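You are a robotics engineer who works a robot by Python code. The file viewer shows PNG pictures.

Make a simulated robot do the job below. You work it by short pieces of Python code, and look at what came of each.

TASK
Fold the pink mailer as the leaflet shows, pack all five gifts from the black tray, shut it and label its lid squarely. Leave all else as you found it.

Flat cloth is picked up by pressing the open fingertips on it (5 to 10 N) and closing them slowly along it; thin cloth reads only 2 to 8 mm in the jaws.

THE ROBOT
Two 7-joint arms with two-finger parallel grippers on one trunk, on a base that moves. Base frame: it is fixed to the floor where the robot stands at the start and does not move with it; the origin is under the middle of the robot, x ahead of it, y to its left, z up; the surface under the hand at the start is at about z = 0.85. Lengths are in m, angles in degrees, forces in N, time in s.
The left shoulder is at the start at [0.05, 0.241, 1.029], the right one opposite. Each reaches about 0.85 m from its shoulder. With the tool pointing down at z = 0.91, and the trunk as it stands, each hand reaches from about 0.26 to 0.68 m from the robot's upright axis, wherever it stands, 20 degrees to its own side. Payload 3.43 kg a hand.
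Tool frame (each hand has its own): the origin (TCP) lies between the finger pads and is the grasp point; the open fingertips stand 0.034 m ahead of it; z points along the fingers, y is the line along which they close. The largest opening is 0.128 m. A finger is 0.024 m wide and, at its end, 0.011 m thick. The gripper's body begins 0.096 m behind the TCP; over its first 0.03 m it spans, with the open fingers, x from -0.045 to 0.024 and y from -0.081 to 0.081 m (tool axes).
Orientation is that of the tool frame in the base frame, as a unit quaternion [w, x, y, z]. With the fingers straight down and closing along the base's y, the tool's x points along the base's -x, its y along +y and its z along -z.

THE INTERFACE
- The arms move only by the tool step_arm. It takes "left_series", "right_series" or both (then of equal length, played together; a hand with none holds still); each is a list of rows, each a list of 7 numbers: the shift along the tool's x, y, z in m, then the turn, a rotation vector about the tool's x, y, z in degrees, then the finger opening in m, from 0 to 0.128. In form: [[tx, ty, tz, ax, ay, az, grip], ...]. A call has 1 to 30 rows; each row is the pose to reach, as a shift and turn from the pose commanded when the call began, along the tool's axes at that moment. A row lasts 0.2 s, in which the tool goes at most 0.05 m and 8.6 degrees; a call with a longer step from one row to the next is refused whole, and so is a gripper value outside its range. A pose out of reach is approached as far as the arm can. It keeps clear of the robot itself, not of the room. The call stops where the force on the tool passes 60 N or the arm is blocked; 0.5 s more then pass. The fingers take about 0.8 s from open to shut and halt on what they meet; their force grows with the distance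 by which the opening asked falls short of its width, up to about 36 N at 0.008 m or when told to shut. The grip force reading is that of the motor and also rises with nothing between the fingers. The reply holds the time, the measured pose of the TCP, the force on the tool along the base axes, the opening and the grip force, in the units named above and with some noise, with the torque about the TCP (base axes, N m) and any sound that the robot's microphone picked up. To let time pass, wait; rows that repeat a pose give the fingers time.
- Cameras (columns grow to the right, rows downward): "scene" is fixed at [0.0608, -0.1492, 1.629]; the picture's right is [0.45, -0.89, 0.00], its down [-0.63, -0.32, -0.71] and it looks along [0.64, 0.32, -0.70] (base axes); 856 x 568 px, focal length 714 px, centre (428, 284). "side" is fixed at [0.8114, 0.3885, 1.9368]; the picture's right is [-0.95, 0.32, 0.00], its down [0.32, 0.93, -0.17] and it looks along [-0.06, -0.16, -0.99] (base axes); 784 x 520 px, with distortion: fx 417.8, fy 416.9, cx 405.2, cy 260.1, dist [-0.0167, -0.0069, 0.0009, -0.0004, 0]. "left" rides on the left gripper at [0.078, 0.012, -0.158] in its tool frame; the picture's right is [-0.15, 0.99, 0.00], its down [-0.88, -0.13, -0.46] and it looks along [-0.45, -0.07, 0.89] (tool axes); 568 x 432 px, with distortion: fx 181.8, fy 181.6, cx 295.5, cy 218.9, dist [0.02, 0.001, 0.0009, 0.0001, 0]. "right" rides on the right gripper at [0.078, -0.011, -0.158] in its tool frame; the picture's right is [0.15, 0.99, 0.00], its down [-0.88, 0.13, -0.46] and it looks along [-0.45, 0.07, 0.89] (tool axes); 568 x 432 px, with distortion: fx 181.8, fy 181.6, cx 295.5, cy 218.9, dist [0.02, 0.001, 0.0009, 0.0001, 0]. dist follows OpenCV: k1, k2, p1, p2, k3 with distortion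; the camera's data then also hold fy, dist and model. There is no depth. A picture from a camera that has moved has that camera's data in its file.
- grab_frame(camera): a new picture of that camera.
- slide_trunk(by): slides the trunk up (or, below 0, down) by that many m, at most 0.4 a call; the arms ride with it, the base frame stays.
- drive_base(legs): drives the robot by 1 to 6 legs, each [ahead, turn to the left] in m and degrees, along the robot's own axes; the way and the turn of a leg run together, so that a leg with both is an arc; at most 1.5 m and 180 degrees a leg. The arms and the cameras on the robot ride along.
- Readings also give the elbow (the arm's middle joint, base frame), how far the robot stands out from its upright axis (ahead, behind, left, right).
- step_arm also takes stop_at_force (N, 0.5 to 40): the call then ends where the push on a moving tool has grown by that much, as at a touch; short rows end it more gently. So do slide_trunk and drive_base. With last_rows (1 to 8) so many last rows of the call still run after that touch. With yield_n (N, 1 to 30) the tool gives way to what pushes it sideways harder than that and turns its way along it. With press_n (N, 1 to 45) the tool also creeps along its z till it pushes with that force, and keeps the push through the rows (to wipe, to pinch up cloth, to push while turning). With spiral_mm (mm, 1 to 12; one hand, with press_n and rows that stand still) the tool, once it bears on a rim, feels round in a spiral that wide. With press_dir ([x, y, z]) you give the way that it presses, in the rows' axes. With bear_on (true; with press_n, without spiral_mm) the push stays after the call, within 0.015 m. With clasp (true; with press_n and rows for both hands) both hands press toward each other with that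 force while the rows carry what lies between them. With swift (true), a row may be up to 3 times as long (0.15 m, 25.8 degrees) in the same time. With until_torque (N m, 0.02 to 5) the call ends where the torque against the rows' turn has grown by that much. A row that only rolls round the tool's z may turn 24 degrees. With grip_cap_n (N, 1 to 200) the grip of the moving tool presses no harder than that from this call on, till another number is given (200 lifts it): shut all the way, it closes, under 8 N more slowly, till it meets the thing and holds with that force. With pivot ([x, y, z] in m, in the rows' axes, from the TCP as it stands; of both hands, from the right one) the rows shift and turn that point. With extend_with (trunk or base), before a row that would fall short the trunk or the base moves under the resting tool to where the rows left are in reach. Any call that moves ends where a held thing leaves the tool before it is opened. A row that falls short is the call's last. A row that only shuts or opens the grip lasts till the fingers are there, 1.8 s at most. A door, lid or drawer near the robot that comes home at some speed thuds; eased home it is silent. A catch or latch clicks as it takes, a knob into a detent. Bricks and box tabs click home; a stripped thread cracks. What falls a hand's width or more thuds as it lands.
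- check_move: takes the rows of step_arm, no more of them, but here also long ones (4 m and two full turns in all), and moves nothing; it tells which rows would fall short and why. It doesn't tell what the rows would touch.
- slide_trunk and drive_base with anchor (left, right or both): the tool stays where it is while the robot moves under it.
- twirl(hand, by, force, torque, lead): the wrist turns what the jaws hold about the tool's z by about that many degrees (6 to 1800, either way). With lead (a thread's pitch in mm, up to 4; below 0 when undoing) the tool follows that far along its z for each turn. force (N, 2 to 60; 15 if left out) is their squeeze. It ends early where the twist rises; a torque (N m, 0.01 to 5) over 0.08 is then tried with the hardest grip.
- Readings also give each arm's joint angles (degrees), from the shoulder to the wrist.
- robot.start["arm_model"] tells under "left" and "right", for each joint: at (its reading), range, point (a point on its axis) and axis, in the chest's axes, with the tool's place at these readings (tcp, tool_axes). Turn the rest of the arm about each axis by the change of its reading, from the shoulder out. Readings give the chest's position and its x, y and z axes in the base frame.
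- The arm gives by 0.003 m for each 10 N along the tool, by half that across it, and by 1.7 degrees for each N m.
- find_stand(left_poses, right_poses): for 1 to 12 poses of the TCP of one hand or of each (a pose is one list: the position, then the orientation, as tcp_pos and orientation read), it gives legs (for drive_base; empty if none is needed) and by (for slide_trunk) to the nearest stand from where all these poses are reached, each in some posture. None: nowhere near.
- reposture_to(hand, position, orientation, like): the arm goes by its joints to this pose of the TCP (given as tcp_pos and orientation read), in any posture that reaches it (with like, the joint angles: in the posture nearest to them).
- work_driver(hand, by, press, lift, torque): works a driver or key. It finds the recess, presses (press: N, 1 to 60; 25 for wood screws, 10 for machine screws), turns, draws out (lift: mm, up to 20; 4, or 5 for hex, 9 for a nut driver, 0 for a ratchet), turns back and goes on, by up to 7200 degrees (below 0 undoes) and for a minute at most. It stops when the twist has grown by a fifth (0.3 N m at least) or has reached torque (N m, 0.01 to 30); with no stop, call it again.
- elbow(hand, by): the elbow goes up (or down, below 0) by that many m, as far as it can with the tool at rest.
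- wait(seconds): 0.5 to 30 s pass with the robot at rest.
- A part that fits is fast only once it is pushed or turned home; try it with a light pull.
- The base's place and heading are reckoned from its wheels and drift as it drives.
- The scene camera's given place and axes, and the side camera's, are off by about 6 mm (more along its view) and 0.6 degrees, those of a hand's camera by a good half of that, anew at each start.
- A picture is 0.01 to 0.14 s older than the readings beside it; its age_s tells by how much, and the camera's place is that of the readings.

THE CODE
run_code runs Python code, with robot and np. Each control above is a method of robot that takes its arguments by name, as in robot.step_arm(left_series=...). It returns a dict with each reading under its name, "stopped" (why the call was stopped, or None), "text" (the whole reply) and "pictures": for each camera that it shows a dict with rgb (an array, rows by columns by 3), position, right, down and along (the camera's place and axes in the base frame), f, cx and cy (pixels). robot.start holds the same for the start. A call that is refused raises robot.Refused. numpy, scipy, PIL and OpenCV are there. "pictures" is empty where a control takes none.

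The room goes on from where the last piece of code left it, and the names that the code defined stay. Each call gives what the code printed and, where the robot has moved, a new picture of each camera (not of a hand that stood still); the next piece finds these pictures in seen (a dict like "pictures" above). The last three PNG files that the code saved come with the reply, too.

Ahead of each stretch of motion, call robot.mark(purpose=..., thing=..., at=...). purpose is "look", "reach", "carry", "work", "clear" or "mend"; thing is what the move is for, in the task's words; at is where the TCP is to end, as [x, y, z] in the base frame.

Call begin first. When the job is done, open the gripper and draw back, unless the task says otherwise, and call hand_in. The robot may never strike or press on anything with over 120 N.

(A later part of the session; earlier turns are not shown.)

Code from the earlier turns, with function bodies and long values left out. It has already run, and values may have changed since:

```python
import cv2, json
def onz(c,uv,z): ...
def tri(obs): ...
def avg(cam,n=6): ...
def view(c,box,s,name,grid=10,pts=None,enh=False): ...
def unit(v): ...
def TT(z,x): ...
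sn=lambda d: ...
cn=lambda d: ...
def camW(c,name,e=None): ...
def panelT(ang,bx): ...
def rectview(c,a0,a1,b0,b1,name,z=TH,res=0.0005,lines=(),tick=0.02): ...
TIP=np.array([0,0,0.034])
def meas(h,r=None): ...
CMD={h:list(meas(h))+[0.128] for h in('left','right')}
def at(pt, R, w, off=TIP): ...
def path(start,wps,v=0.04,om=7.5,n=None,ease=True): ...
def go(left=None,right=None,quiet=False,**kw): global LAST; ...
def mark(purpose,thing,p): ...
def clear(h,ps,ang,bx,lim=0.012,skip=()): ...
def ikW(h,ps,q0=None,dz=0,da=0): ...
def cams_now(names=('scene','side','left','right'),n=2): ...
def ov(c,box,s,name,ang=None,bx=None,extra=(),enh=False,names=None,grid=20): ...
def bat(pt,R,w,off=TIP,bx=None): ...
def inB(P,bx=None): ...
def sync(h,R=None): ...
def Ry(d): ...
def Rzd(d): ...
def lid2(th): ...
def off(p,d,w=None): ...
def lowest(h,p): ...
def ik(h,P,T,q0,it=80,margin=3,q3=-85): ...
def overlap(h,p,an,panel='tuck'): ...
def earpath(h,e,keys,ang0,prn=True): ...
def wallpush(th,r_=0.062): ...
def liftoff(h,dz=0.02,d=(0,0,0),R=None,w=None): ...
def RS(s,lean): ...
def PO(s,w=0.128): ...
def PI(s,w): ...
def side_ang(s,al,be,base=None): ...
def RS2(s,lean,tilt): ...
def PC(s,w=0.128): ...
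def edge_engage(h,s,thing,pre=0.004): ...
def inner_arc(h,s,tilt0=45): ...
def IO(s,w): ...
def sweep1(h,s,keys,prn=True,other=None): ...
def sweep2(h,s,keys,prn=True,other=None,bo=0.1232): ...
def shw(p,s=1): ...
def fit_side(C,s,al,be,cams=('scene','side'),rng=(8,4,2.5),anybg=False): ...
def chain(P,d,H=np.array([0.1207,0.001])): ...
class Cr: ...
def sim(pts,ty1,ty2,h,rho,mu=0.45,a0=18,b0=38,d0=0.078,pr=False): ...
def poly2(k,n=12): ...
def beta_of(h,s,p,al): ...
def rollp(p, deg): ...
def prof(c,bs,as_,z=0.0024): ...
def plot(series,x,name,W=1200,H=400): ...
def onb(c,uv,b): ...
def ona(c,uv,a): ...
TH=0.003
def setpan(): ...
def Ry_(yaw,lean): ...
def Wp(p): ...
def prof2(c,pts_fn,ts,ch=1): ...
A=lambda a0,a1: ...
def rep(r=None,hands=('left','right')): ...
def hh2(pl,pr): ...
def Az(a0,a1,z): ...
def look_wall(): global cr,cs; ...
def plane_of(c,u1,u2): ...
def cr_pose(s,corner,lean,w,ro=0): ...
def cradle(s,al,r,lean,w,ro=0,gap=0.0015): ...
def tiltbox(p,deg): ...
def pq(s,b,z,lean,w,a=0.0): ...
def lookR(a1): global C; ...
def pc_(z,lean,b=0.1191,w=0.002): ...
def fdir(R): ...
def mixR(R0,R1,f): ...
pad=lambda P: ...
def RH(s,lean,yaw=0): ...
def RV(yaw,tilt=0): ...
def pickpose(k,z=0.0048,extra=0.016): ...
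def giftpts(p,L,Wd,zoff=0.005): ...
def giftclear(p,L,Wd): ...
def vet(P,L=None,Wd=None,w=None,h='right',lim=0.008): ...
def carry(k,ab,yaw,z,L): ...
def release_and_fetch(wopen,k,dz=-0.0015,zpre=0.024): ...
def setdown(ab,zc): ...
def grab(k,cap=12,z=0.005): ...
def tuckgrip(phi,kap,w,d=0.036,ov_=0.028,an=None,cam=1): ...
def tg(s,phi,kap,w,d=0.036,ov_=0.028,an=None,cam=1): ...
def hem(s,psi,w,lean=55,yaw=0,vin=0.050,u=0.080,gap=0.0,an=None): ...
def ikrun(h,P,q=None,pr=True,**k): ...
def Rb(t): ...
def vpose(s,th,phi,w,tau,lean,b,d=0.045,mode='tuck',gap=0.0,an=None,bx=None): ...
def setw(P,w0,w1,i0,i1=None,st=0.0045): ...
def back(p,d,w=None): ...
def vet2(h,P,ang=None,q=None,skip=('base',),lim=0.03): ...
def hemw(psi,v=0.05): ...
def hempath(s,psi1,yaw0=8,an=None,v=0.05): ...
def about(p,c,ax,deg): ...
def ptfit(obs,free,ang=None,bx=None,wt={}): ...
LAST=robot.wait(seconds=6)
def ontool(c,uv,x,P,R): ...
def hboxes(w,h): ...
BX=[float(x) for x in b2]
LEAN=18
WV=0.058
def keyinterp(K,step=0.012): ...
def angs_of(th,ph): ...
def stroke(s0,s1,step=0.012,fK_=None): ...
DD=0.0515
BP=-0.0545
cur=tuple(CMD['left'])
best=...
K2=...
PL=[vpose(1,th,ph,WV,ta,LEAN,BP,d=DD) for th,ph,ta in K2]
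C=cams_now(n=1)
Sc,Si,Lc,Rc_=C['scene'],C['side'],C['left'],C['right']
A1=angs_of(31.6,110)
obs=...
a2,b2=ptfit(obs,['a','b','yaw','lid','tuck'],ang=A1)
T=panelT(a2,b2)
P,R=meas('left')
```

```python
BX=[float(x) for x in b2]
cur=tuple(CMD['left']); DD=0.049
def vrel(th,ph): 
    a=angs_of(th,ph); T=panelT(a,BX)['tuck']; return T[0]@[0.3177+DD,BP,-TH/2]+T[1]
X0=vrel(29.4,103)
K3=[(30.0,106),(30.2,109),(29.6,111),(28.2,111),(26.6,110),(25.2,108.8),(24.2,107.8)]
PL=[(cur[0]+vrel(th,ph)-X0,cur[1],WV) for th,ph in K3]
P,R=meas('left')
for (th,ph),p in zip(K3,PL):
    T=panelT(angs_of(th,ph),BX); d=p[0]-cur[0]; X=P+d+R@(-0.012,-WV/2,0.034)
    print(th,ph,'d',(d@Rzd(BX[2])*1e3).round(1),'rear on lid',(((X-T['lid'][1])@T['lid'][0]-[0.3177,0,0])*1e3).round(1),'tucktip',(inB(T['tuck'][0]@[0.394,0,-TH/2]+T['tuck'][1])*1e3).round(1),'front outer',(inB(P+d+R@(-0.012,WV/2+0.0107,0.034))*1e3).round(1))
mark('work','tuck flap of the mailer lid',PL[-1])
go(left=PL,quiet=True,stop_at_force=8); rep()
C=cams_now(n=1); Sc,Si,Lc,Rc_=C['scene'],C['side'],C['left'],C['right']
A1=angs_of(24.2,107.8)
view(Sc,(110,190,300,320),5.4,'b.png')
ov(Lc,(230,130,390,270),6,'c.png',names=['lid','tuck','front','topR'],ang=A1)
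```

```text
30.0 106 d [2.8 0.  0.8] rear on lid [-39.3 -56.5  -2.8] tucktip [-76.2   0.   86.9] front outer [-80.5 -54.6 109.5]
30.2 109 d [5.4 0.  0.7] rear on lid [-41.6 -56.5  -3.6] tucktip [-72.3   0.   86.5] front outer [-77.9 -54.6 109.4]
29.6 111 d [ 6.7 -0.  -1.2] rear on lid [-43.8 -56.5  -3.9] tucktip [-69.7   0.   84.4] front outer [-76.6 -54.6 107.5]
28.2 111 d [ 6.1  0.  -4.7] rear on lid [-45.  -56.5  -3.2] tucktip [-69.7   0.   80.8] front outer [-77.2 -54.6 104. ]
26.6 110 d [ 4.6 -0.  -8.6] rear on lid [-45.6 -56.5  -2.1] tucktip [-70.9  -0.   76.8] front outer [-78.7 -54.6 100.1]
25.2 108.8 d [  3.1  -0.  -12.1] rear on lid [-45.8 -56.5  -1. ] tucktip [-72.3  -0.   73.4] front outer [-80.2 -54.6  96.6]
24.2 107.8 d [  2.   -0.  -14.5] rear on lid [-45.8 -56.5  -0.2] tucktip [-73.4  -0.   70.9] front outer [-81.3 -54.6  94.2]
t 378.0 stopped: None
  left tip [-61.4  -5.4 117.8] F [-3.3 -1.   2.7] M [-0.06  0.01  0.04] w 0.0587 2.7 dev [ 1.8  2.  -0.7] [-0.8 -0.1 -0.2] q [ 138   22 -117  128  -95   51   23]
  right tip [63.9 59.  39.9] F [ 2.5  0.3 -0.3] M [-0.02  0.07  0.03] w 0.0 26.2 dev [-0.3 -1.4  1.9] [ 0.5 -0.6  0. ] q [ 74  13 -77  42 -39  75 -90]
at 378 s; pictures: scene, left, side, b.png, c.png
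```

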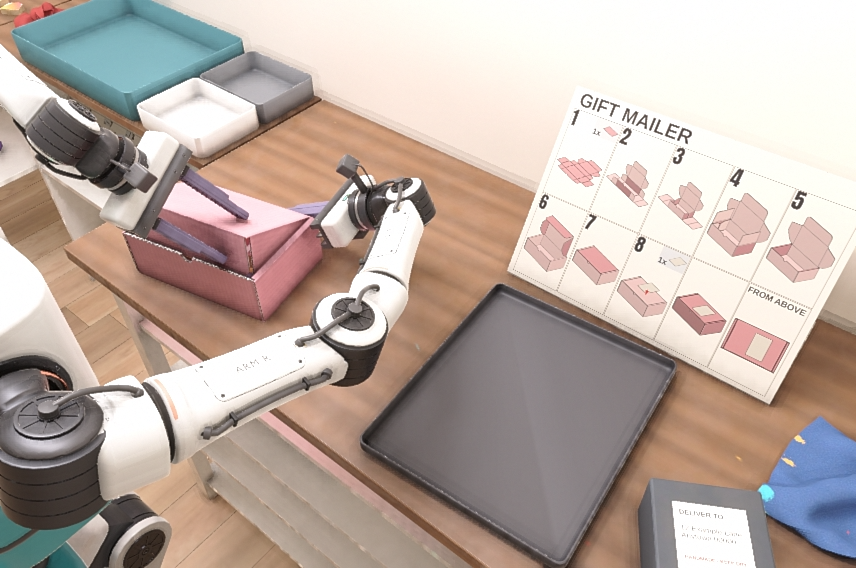

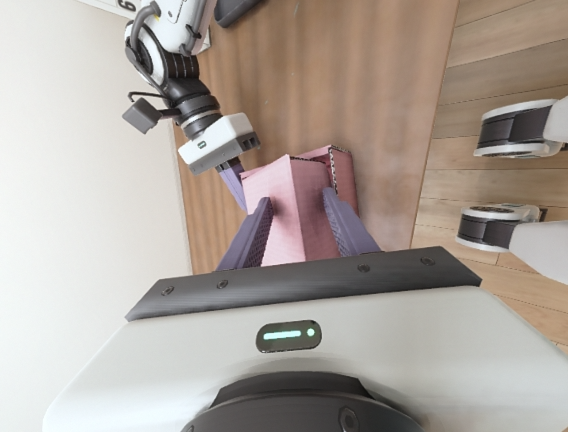

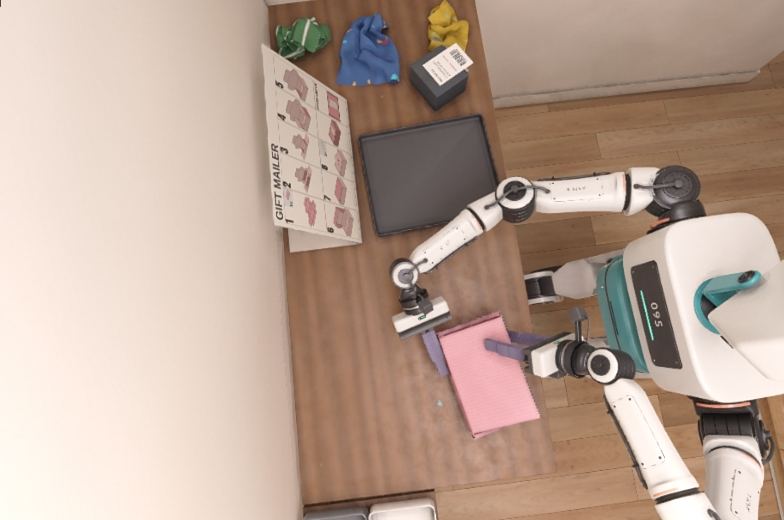

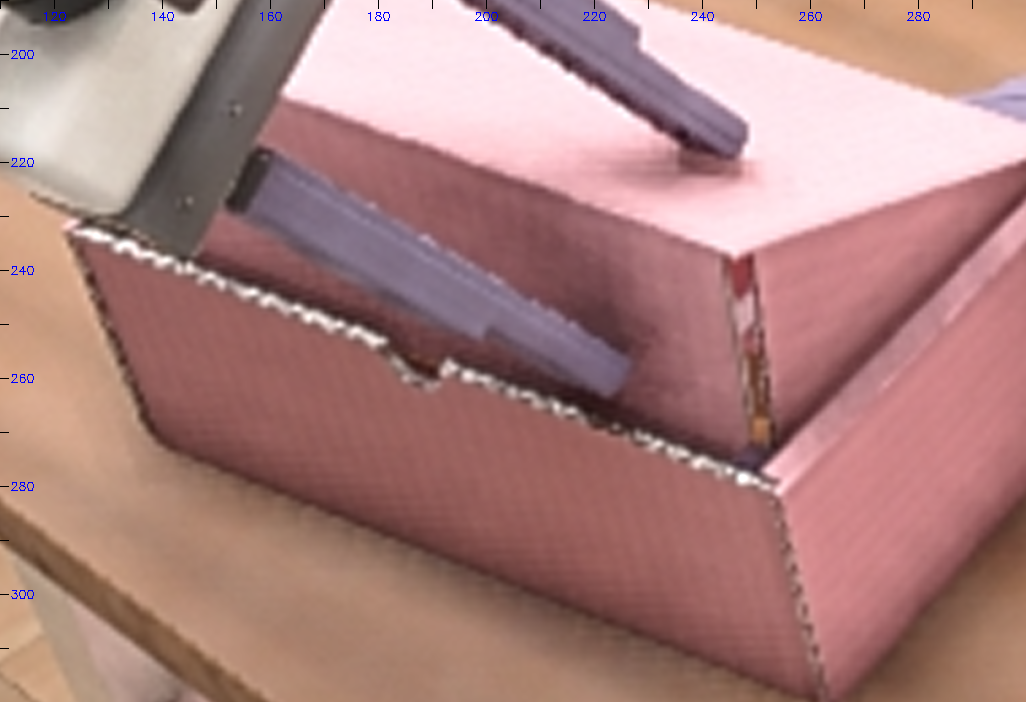

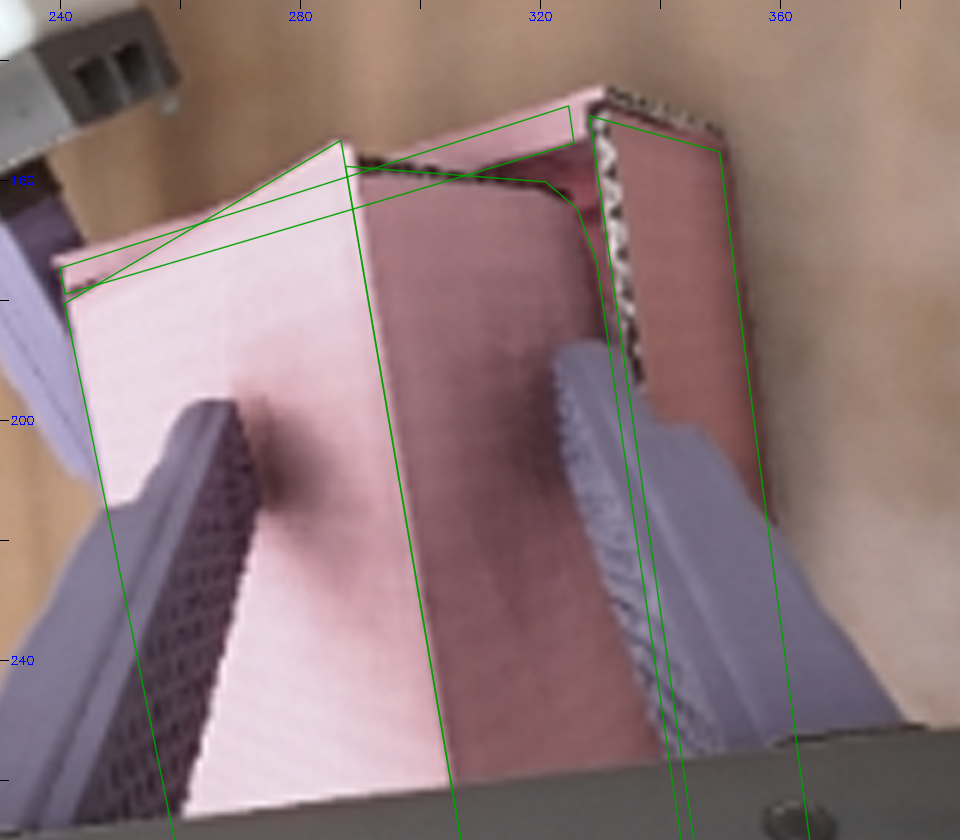

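```python
cur=tuple(CMD['left']); P,R=meas('left'); yv=cur[1][:,1]
PL=[(cur[0]+yv*d,cur[1],w) for d,w in((0.005,0.064),(0.011,0.070),(0.017,0.076),(0.021,0.081))]
dev=P-cur[0]; print('meas-cmd',(dev*1e3).round(1))
def th_of(p):
    X=inB(p[0]+p[1]@(-0.012,-p[2]/2,0.034)); T=panelT(angs_of(0,90),BX)['lid']; H=inB(T[0]@[0.1625,0,0]+T[1]); v=X-H
    r=np.hypot(v[0],v[2]); return np.degrees(np.arctan2(v[2],-v[0])-np.arcsin(0.0015/r)),0.1552-r,X[1]
print([np.round(th_of(p),3) for p in [cur]+PL])
th0,dl,bb=th_of(PL[-1])
for th,ta in((th0-3,29),(th0-6.5,27.5),(th0-10,26),(6,24.5),(3.5,23),(2,22),(1.5,22)):
    PL.append(vpose(1,th,90,0.081,ta,LEAN,bb,d=dl,mode='lid'))
q=LAST['left_joint angles']
for p in PL:
    th=th_of(p)[0]; q,e,eo,_=ikW('left',p,q)
    print(round(th,1),(inB(p[0]+p[1]@TIP)*1e3).round(1),[c for c in clear('left',p,angs_of(th,90+th*0.6),BX,lim=0.03,skip=('base','lid')) if c[1] in('tip+','fin+')][:2],q.round())
```

```text
meas-cmd [-0.   1.5  0.8]
[array([24.46 ,  0.049, -0.056]), array([23.591,  0.048, -0.056]), array([22.322,  0.046, -0.056]), array([21.094,  0.044, -0.056]), array([20.496,  0.043, -0.056])]
23.6 [-49.4 -66.6 114.4] [('tuck', 'tip+', 2.3), ('front', 'tip+', 6.8)] [ 104.   28.  -85.  128. -108.   84.   18.]
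22.3 [-54.6 -66.5 111.4] [('front', 'tip+', 6.8), ('tuck', 'tip+', 7.7)] [ 103.   27.  -85.  129. -108.   84.   19.]
21.1 [-59.8 -66.3 108.4] [('front', 'tip+', 9.9), ('tuck', 'tip+', 14.5)] [ 103.   27.  -85.  130. -108.   85.   20.]
20.5 [-63.2 -66.2 106.4] [('front', 'tip+', 15.0), ('tuck', 'tip+', 19.5)] [ 103.   27.  -85.  131. -109.   85.   21.]
17.5 [-65.2 -67.3 101.6] [('front', 'tip+', 17.9), ('tuck', 'tip+', 21.1)] [ 102.   25.  -86.  130. -109.   86.   23.]
14.0 [-67.6 -67.3  96. ] [('front', 'tip+', 20.8), ('tuck', 'tip+', 23.2)] [ 101.   26.  -85.  130. -108.   86.   23.]
10.5 [-69.5 -67.3  90.4] [('front', 'tip+', 23.1), ('tuck', 'tip+', 25.3)] [ 100.   26.  -85.  129. -108.   85.   22.]
6.0 [-71.2 -67.3  82.7] [('front', 'tip+', 25.4), ('tuck', 'tip+', 27.4)] [  99.   26.  -85.  129. -107.   85.   22.]
3.5 [-72.  -67.3  78.9] [('front', 'tip+', 26.5), ('tuck', 'tip+', 28.9)] [  99.   27.  -85.  128. -107.   84.   21.]
2.0 [-72.4 -67.3  76.6] [('front', 'tip+', 27.2), ('tuck', 'tip+', 29.7)] [  98.   27.  -85.  128. -106.   83.   20.]
1.5 [-72.5 -67.3  75.6] [('front', 'tip+', 27.3), ('tuck', 'tip+', 29.8)] [  98.   27.  -85.  128. -106.   83.   20.]
at 378 s; pictures: none, as the robot has not moved
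```

```python
mark('work','mailer lid',PL[-1])
go(left=PL,quiet=True,stop_at_force=14); rep()
P,R=meas('left'); print(th_of((P,R,0.081)))
C=cams_now(n=1); Sc,Si,Lc,Rc_=C['scene'],C['side'],C['left'],C['right']
view(Sc,(100,160,340,335),4.4,'b.png')
```

```text
t 380.8 stopped: None
  left tip [-88.2 -13.5  76.3] F [-0.8 -1.8  1.5] M [-0.   -0.08 -0.06] w 0.0813 0.1 dev [ 0.1  0.9 -0.3] [-0.8 -0.4 -0.1] q [ 134   21 -118  128  -93   49   27]
  right tip [63.8 59.  39.7] F [-0.6 -1.2  0.2] M [ 0.01 -0.01 -0.04] w 0.0 26.9 dev [ 1.  -1.2  1.5] [ 0.5 -0.7 -0. ] q [ 74  13 -77  43 -39  75 -90]
(np.float64(1.821953305898634), np.float64(0.0430988031840525), np.float64(-0.056313662488763))
at 381 s; pictures: scene, left, side, b.png
```

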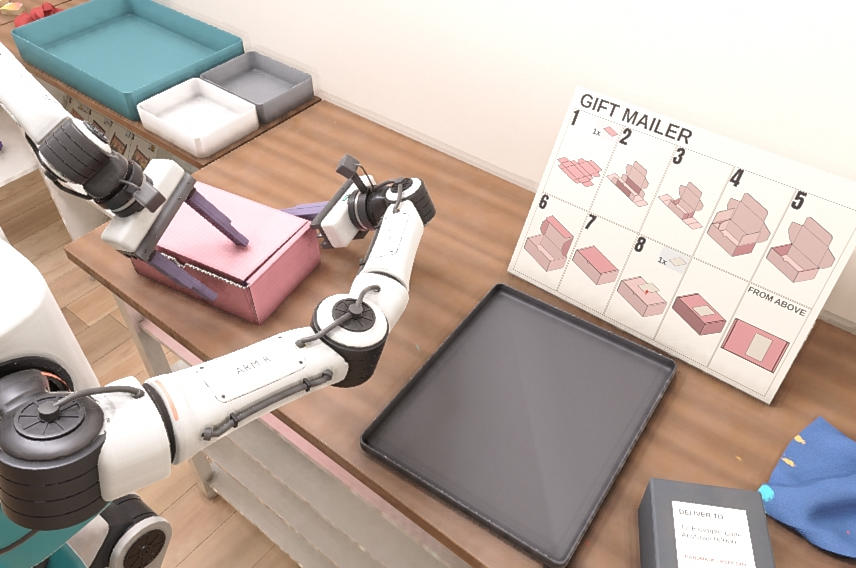

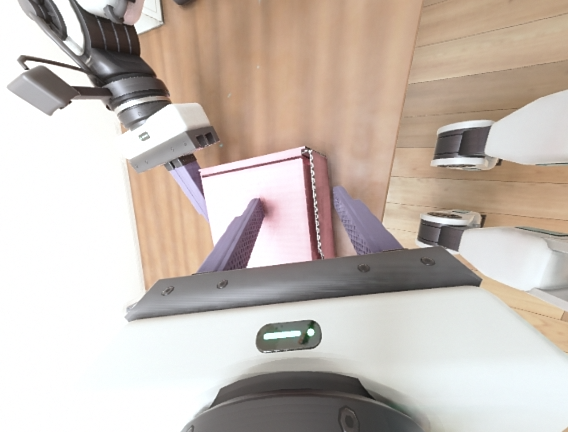

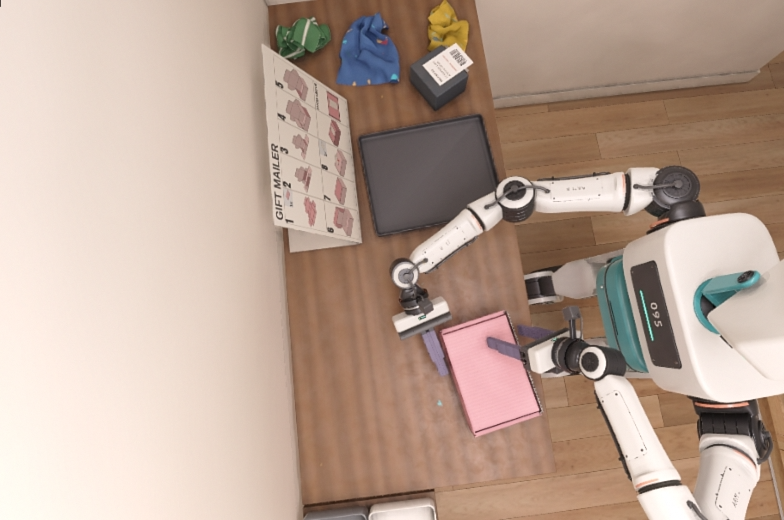

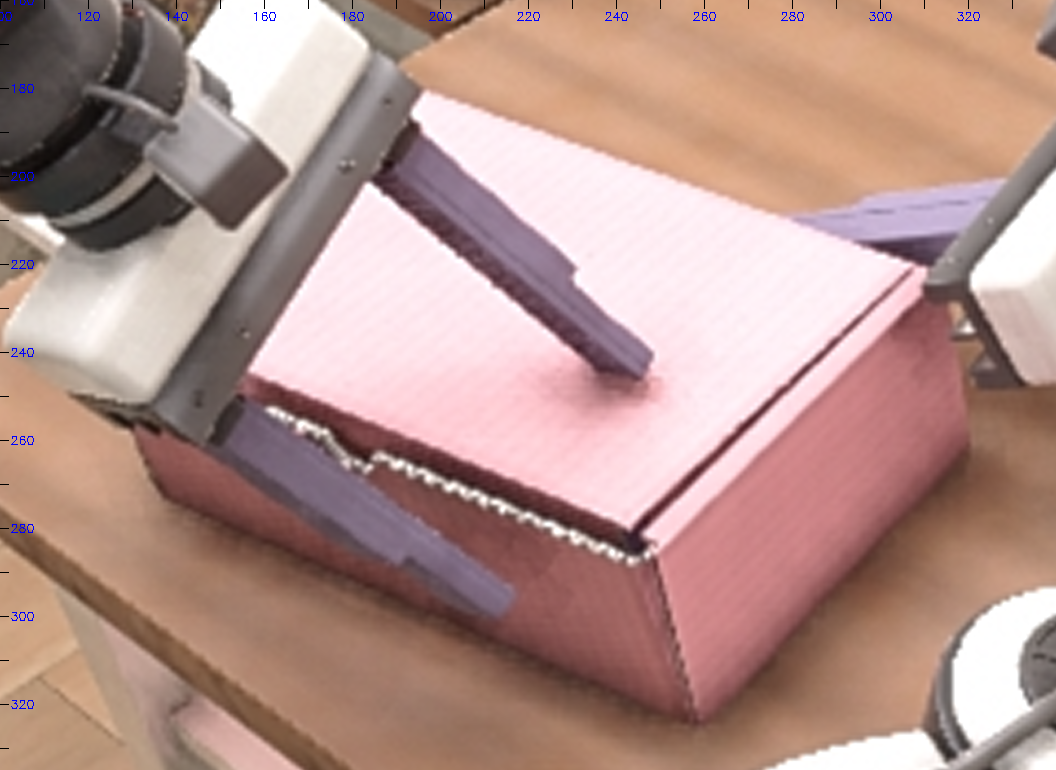

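```python
cur=tuple(CMD['left'])
PL=[(cur[0]+[0,0,-0.0015*i],cur[1],cur[2]) for i in range(1,7)]
mark('work','mailer lid',PL[-1])
go(left=PL,quiet=True,stop_at_force=5); rep()
P,R=meas('left'); print(th_of((P,R,0.081)))
C=cams_now(n=2); Sc,Si,Lc,Rc_=C['scene'],C['side'],C['left'],C['right']
view(Sc,(100,160,340,335),4.4,'a.png'); view(Lc,(190,135,350,270),6,'b.png'); view(Rc_,(0,60,330,280),3.2,'c.png')
```

```text
t 382.9 stopped: stopped in row 6 (left hand): the force on the tool changed by as much as was asked; the commanded pose now lies on the row's line, as far along as the tool got
  left tip [-88.4 -13.2  70.2] F [ 0.3 -0.3  0.1] M [-0.01 -0.01  0.03] w 0.0814 0.0 dev [0. 0. 0.] [-0.7 -0.6 -0.1] q [ 133   20 -119  129  -95   48   29]
  right tip [63.7 59.3 40.3] F [-0.6 -0.3 -0.2] M [-0.01 -0.01  0.01] w 0.0 26.6 dev [ 0.9 -0.9  2.1] [ 0.5 -0.6  0. ] q [ 74  13 -77  43 -39  75 -90]
  > stopped in row 6 (left hand): the force on the tool changed by as much as was asked; the commanded pose now lies on the row's line, as far along as the tool got
(np.float64(-1.2374750388407258), np.float64(0.04298937562123327), np.float64(-0.05593800711614003))
at 383 s; pictures: scene, left, side, a.png, b.png, c.png
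```

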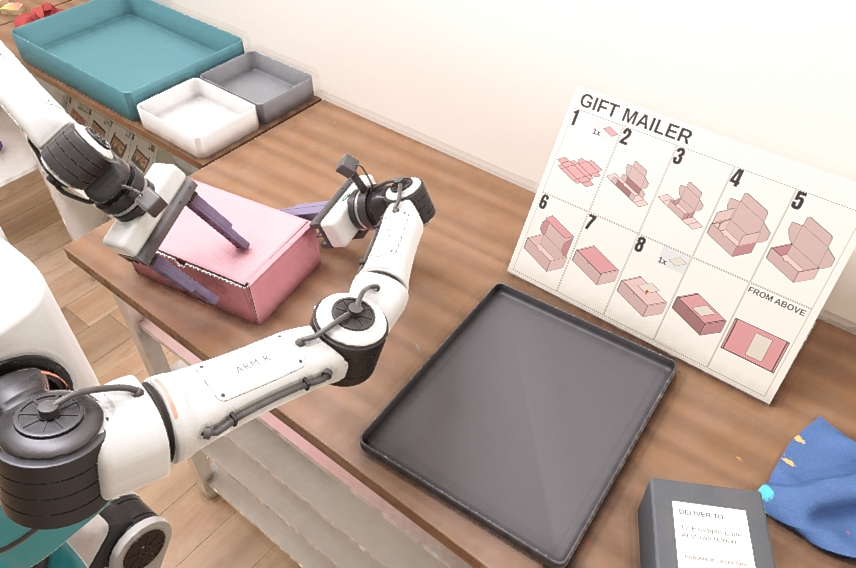

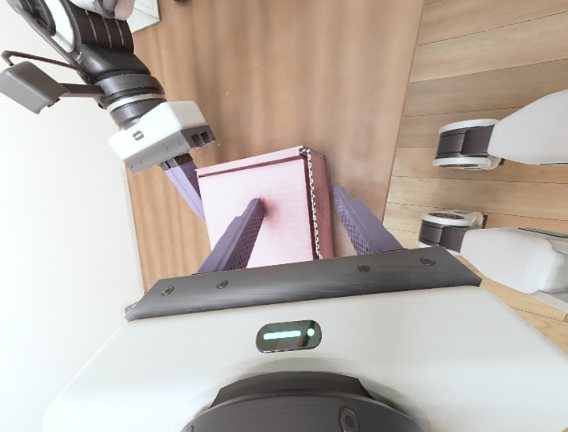

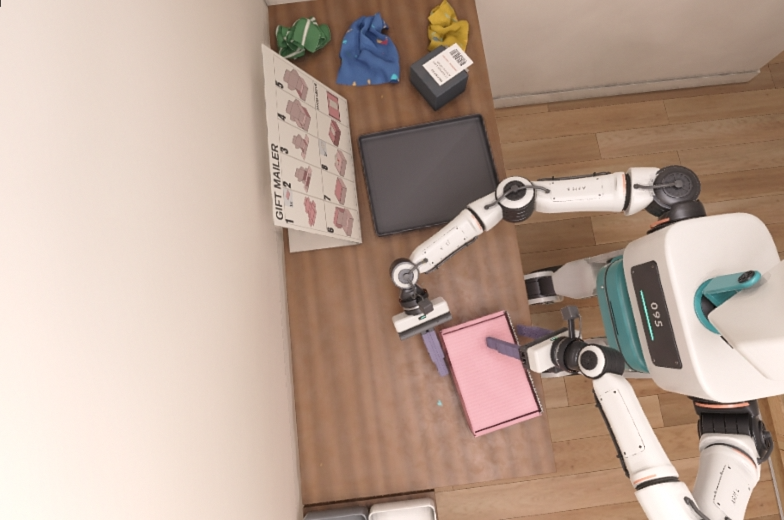

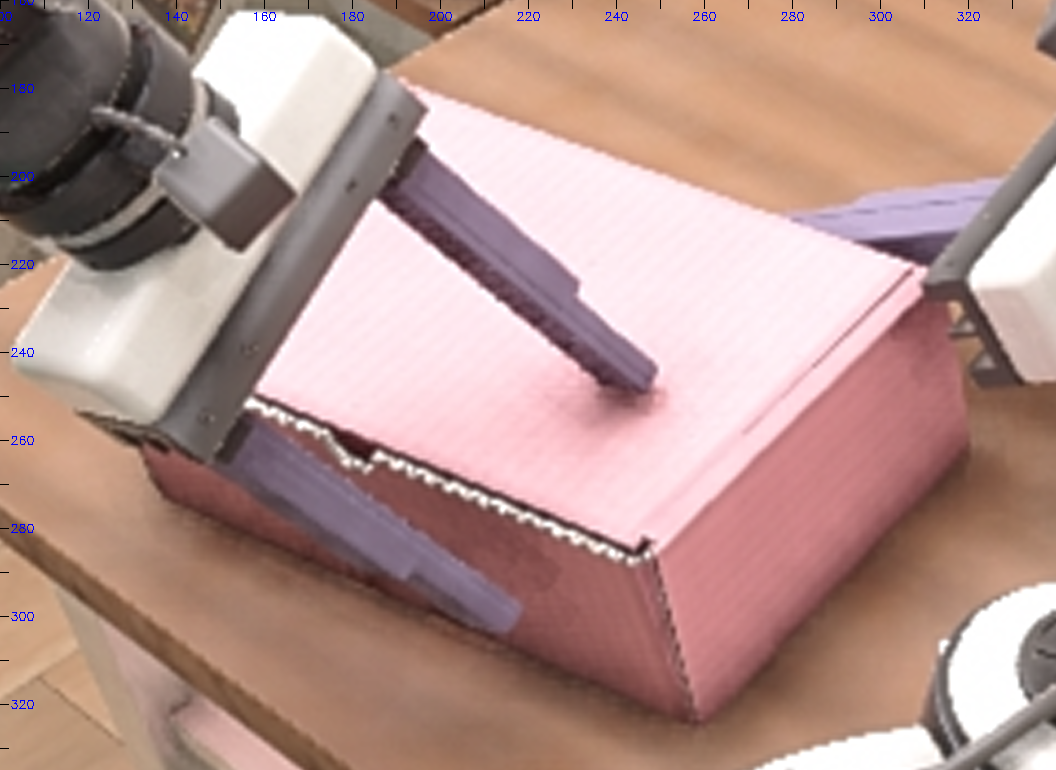

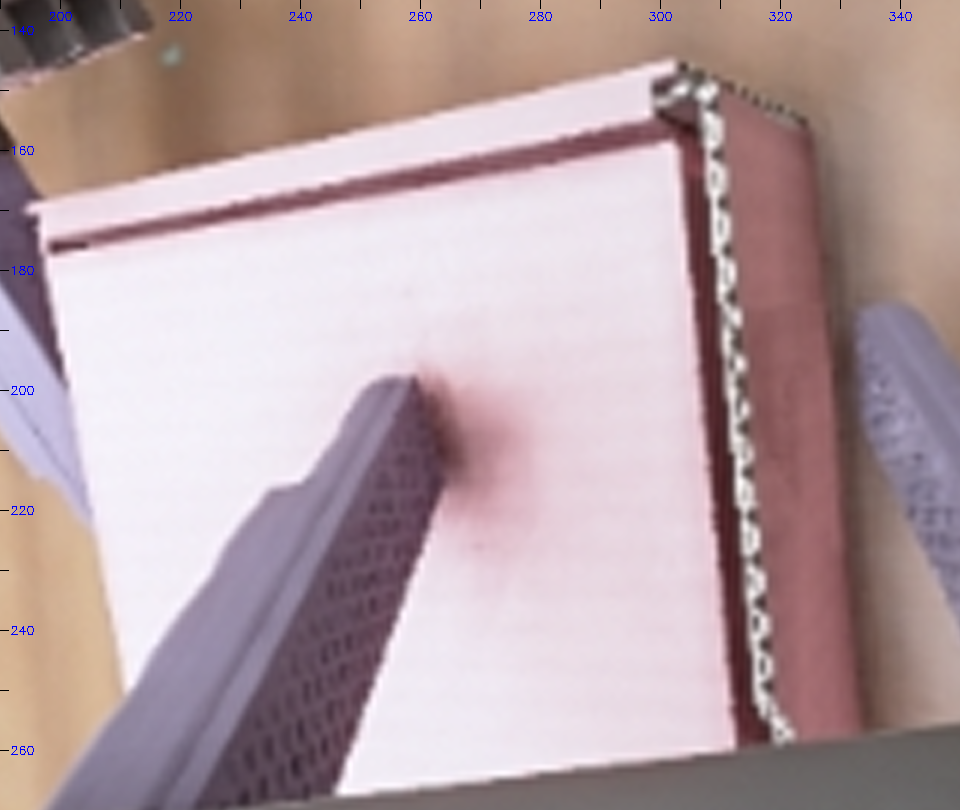

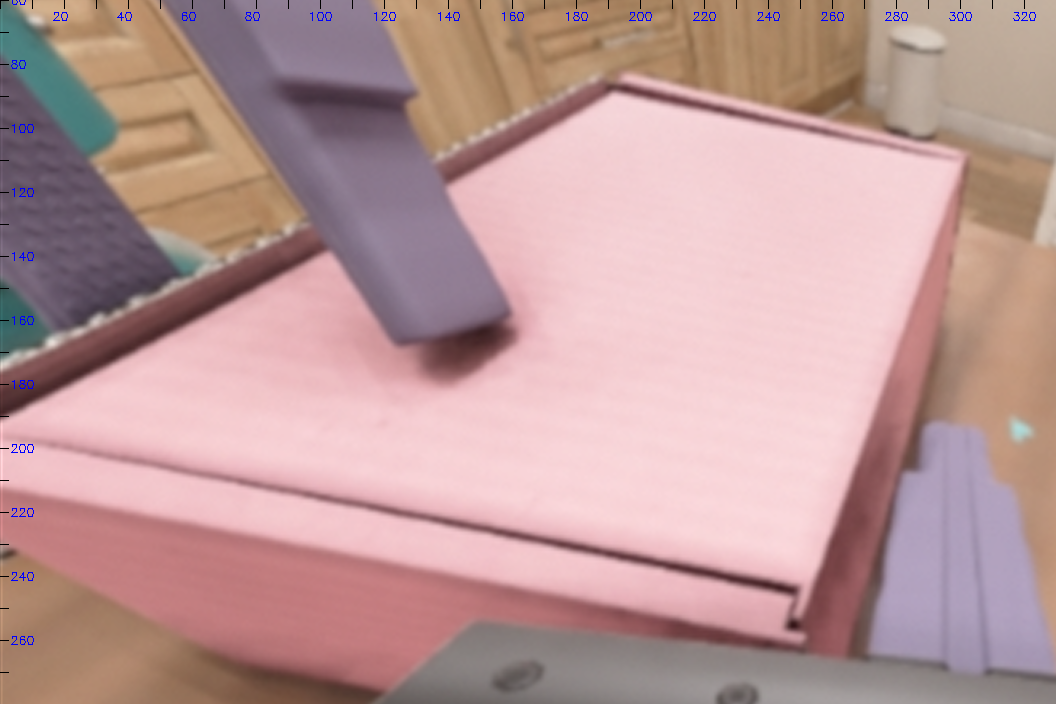

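```python
Sc=camW(avg('scene',6),'scene'); Si=camW(avg('side',8),'side')
view(Sc,(625,465,790,568),6,'a.png',grid=10)
view(Si,(395,25,490,120),10,'b.png',grid=5)
view(Sc,(605,225,810,390),5.5,'c.png',grid=0)
```

```text
at 383 s; pictures: a.png, b.png, c.png
```

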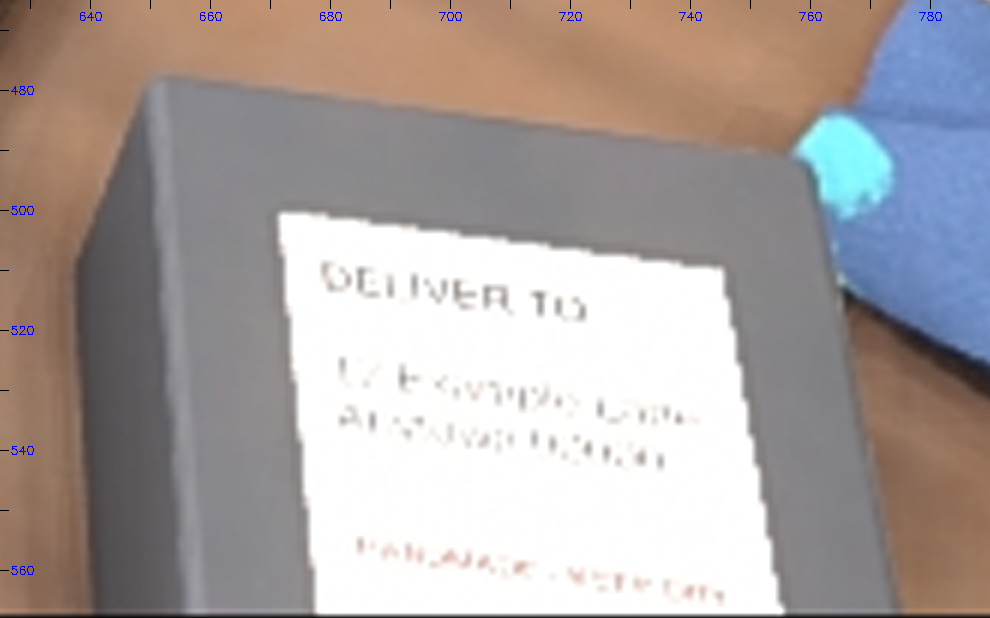

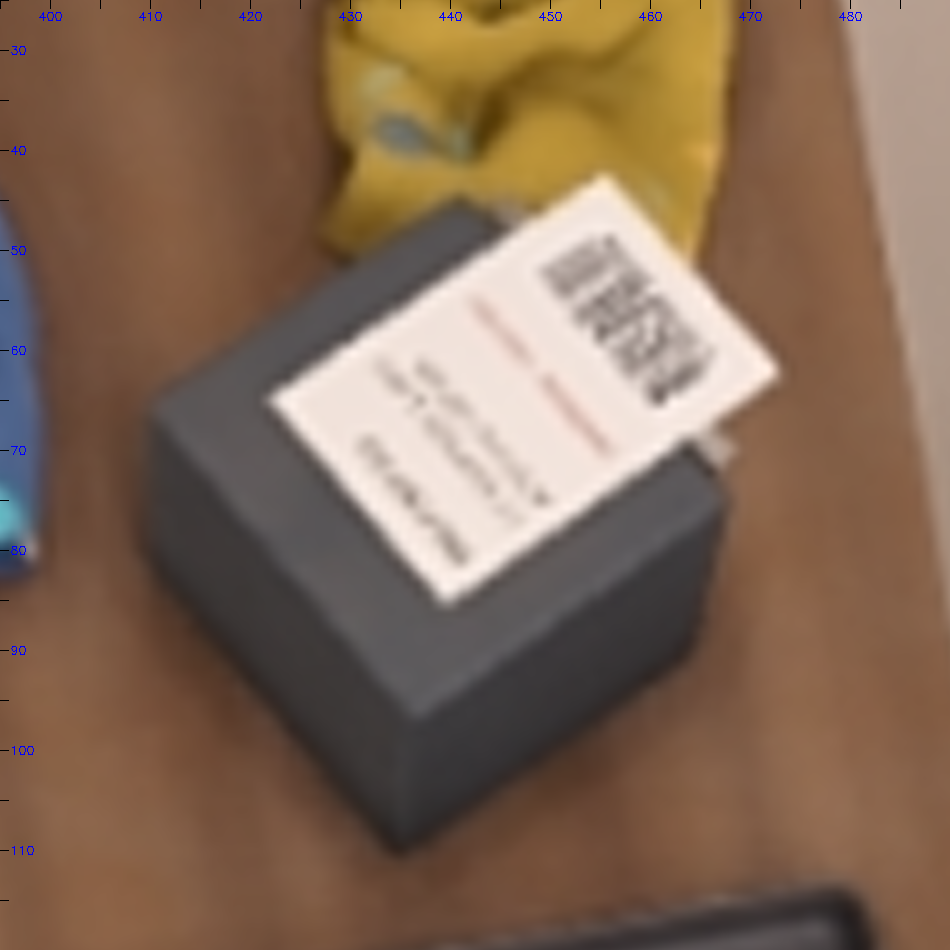

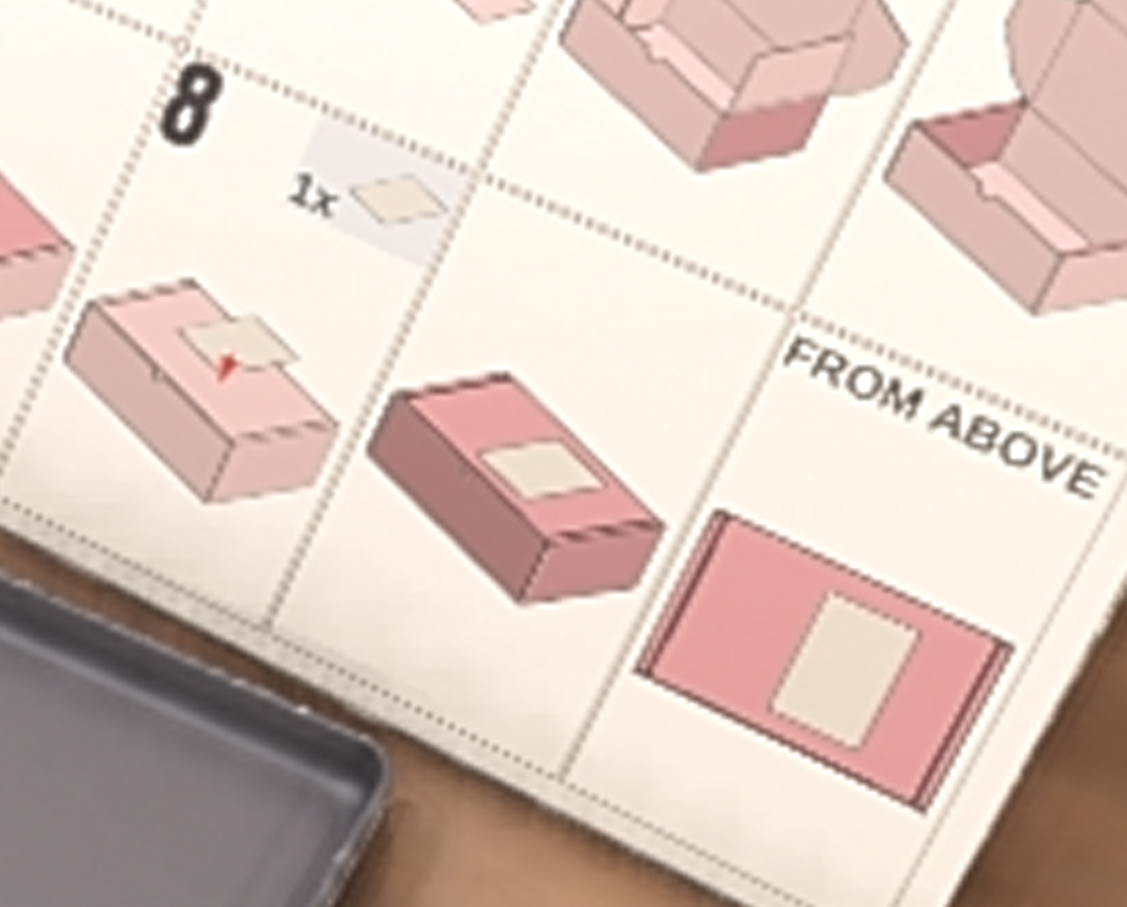

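```python
Hm=cv2.getPerspectiveTransform(np.float32([(718,510),(1014,646),(926,813),(637,670)]),np.float32([(-123.8,82.5),(123.8,82.5),(123.8,-82.5),(-123.8,-82.5)]))
lab=cv2.perspectiveTransform(np.float32([[(831,591),(921,632),(860,750),(768,708)]]),Hm)[0]; print(lab.round(1),lab.mean(0))
for nm,u1,u2 in(('label far-left',(671.3,500.3),(439.7,85.7)),('label far-right',(745.5,509.7),(421.6,65)),('disp top far-left',(650.5,477.5),(436.5,97)),('disp top far-right',(760,491),(410,66)),('disp foot far-left',(637.5,510),(435,110.5))):
    p,e=tri([(Sc,u1),(Si,u2)]); print(nm,(p*1e3).round(1),np.round(np.array(e)*1e3,1))
print('foot on table',onz(Sc,(637.5,510),0)*1e3,onz(Si,(435,110.5),0)*1e3)
for z in(0.08,0.09,0.10):
    Q=onz(Si,[(439.7,85.7),(421.6,65),(455.5,42.2),(473.2,62.2)],z); print(z,(Q*1e3).round(1).tolist(),np.linalg.norm(Q-np.roll(Q,1,0),axis=1).round(4)); Q=onz(Sc,[(671.3,500.3),(745.5,509.7),(677.3,567),(755.3,567)],z); print('   sc',(Q*1e3).round(1).tolist(),np.linalg.norm(Q[0]-Q[1]).round(4))
view(Lc,(0,0,568,432),1.8,'a.png',grid=20)
```

```text
[[-16.1  58.9]
 [ 58.6  59.5]
 [ 58.9 -58.2]
 [-17.9 -60.7]] [20.8799 -0.1196]
label far-left [ -27.3 -678.9   73.7] [0.1 0.1]
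label far-right [  12.2 -746.    73.7] [0.5 0.5]
disp top far-left [ -14.6 -648.5   71.6] [0. 0.]
disp top far-right [  43.9 -749.2   72.1] [0.6 0.6]
disp foot far-left [ -15.6 -649.1    1.3] [0.9 0.9]
foot on table [[ -15.5563 -648.3718    0.    ]] [[ -15.2944 -650.6058    0.    ]]
0.08 [[-26.2, -675.0, 80.0], [13.2, -742.0, 80.0], [-86.8, -799.2, 80.0], [-124.8, -733.0, 80.0]] [0.1144 0.0777 0.1152 0.0763]
   sc [[-31.6, -679.2, 80.0], [7.2, -745.4, 80.0], [-95.9, -715.8, 80.0], [-47.3, -776.5, 80.0]] 0.0767
0.09 [[-24.6, -668.7, 90.0], [14.4, -735.0, 90.0], [-84.6, -791.7, 90.0], [-122.2, -726.1, 90.0]] [0.1133 0.0769 0.114  0.0756]
   sc [[-38.2, -679.8, 90.0], [0.1, -745.1, 90.0], [-101.5, -715.9, 90.0], [-53.7, -775.8, 90.0]] 0.0756
0.1 [[-23.0, -662.3, 100.0], [15.7, -728.0, 100.0], [-82.3, -784.1, 100.0], [-119.6, -719.2, 100.0]] [0.1121 0.0762 0.1129 0.0748]
   sc [[-44.8, -680.5, 100.0], [-7.1, -744.8, 100.0], [-107.2, -716.0, 100.0], [-60.0, -775.1, 100.0]] 0.0746
at 383 s; pictures: a.png
```

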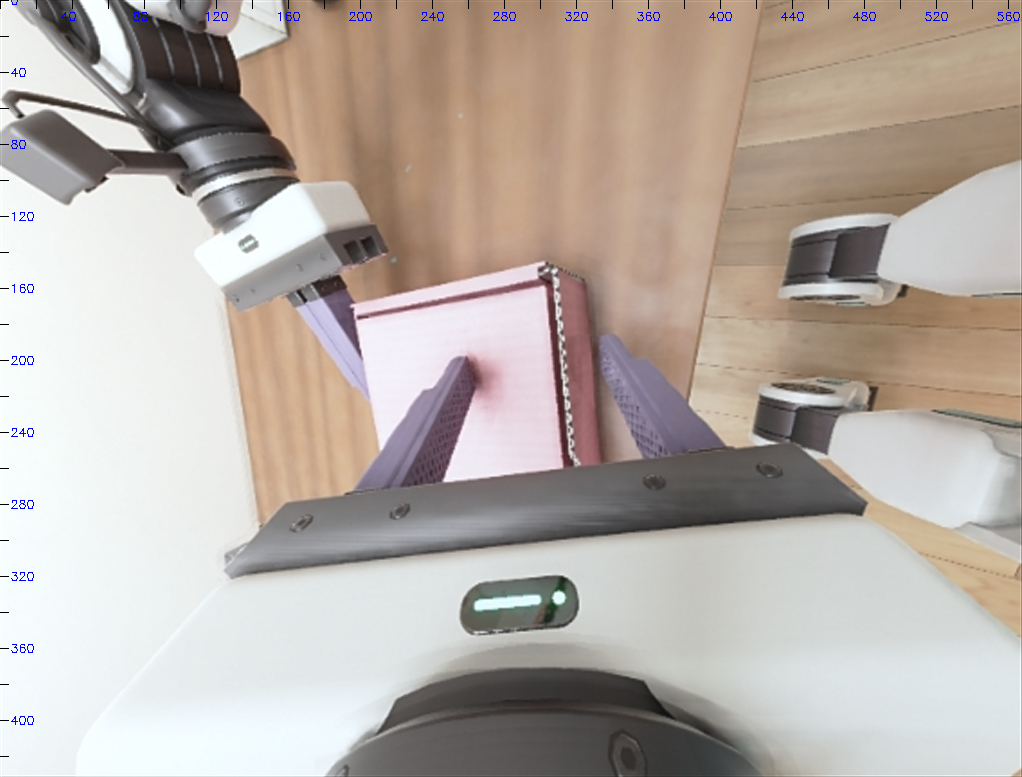

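```python
ZL=0.0735
LQ=onz(Si,[(439.7,85.7),(421.6,65),(455.5,42.2),(473.2,62.2)],ZL); print((LQ*1e3).round(1))
eL=unit((LQ[0]+LQ[1])-(LQ[2]+LQ[3])); print('axis heading',np.degrees(np.arctan2(eL[1],eL[0])),'len',np.linalg.norm((LQ[0]+LQ[1])/2-(LQ[2]+LQ[3])/2))
endL=(LQ[2]+LQ[3])/2; nL=np.array([-eL[1],eL[0],0])
for nm,u in(('disp near-left',(467.7,75)),('disp near-right',(441,44.5)),('bar left outer',(468.8,70)),('bar right outer',(446,44.7))):
    X=onz(Si,u,0.072)[0]-endL; print(nm,round(X@eL*1e3,1),round(X@nL*1e3,1))
print('table edge',(onz(Si,[(479.3,26),(489.6,83),(497,120)],0)*1e3).round())
rectview(Si,-0.26,0.10,-0.98,-0.6,'a.png',z=0.03,res=0.0005)
def RP(head,pitch,side,roll=0):   # jaws upright, fingers level; side=+1 camera to the left of the heading
    z=np.array([cn(head)*cn(pitch),sn(head)*cn(pitch),-sn(pitch)]); return TT(z,side*np.array([-sn(head),cn(head),0]))@Rzd(roll)
for side in(1,-1):
  for head in(0,10,20):
    pk=at(endL+eL*0.016+nL*0.012,RP(head,2,side),0.03)
    P=path(tuple(CMD['right']),[bat((0.13,-0.16,0.16),CMD['right'][1]@np.eye(3),0),at((-0.10,-0.42,0.2),mixR(CMD['right'][1],pk[1],0.5),0),back(pk,0.06),pk],v=0.045,om=8)
    q=ikrun('right',P,pr=False); q,e,eo,el=ikW('right',pk,q); print(side,head,len(P),'pick',round(e*1e3,1),round(eo,1),q.round(),(el*1e3).round())
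    pl=bat((-0.042,-0.009,0.098),RP(head-30.3,8,side),0.0)
    P=path(pk,[(pk[0]+[-0.05,0.05,0.08],pk[1],0),at((-0.12,-0.3,0.2),mixR(pk[1],pl[1],0.5),0),off(pl,(0,0,0.04)),pl],v=0.03,om=8)
    for i,p in enumerate(P): q,e,eo,el=ikW('right',p,q,da=-0.18*min(1,i/len(P)*1.5))
    print('      place',round(e*1e3,1),round(eo,1),q.round(),(el*1e3).round())
```

```text
[[ -27.3 -679.2   73.5]
 [  12.4 -746.6   73.5]
 [ -88.2 -804.2   73.5]
 [-126.5 -737.5   73.5]]
axis heading 30.1316937888095 len 0.11554236831384695
disp near-left 35.4 58.8
disp near-right 34.8 -57.6
bar left outer 23.6 48.9
bar right outer 24.4 -48.8
table edge [[-182. -905.    0.]
 [-182. -717.    0.]
 [-184. -600.    0.]]
1 0 31 pick 0.0 0.0 [ 164.  140. -110.   70.  -69.   66. -166.] [-485. -479.   37.]
      place 0.0 0.0 [  81.  -15. -103.   76.    7. -109. -164.] [-327. -161.  204.]
1 10 31 pick 9.4 5.6 [ 167.  130. -112.   52.  -65.   80. -169.] [-464. -514.   73.]
      place 0.0 0.0 [  82.   -6. -105.   89.    4. -103. -163.] [-314. -204.  211.]
1 20 31 pick 50.4 21.9 [ 167.  116. -127.   25.  -55.   93. -169.] [-444. -551.  136.]
      place 0.0 0.0 [  83.    2. -106.   98.    1.  -95. -164.] [-307. -248.  216.]
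-1 0 29 pick 0.0 0.0 [  9. 104. -85.  70.  83.  75. -55.] [-436. -570.  313.]
      place 20.7 11.0 [  68.  -13.  -90.   77.  161.  108. -169.] [-341. -170.  144.]
-1 10 29 pick 0.0 0.0 [ 12.  97. -85.  52.  71.  83. -43.] [-430. -575.  272.]
      place 27.3 11.8 [  69.   -4.  -92.   89.  161.  102. -169.] [-328. -216.  147.]
-1 20 31 pick 0.0 0.0 [ 20.  78. -85.  11.  58.  98. -22.] [-397. -562.  176.]
      place 33.4 11.5 [  72.    4.  -95.   99.  161.   94. -169.] [-321. -262.  157.]
at 383 s; pictures: a.png
```

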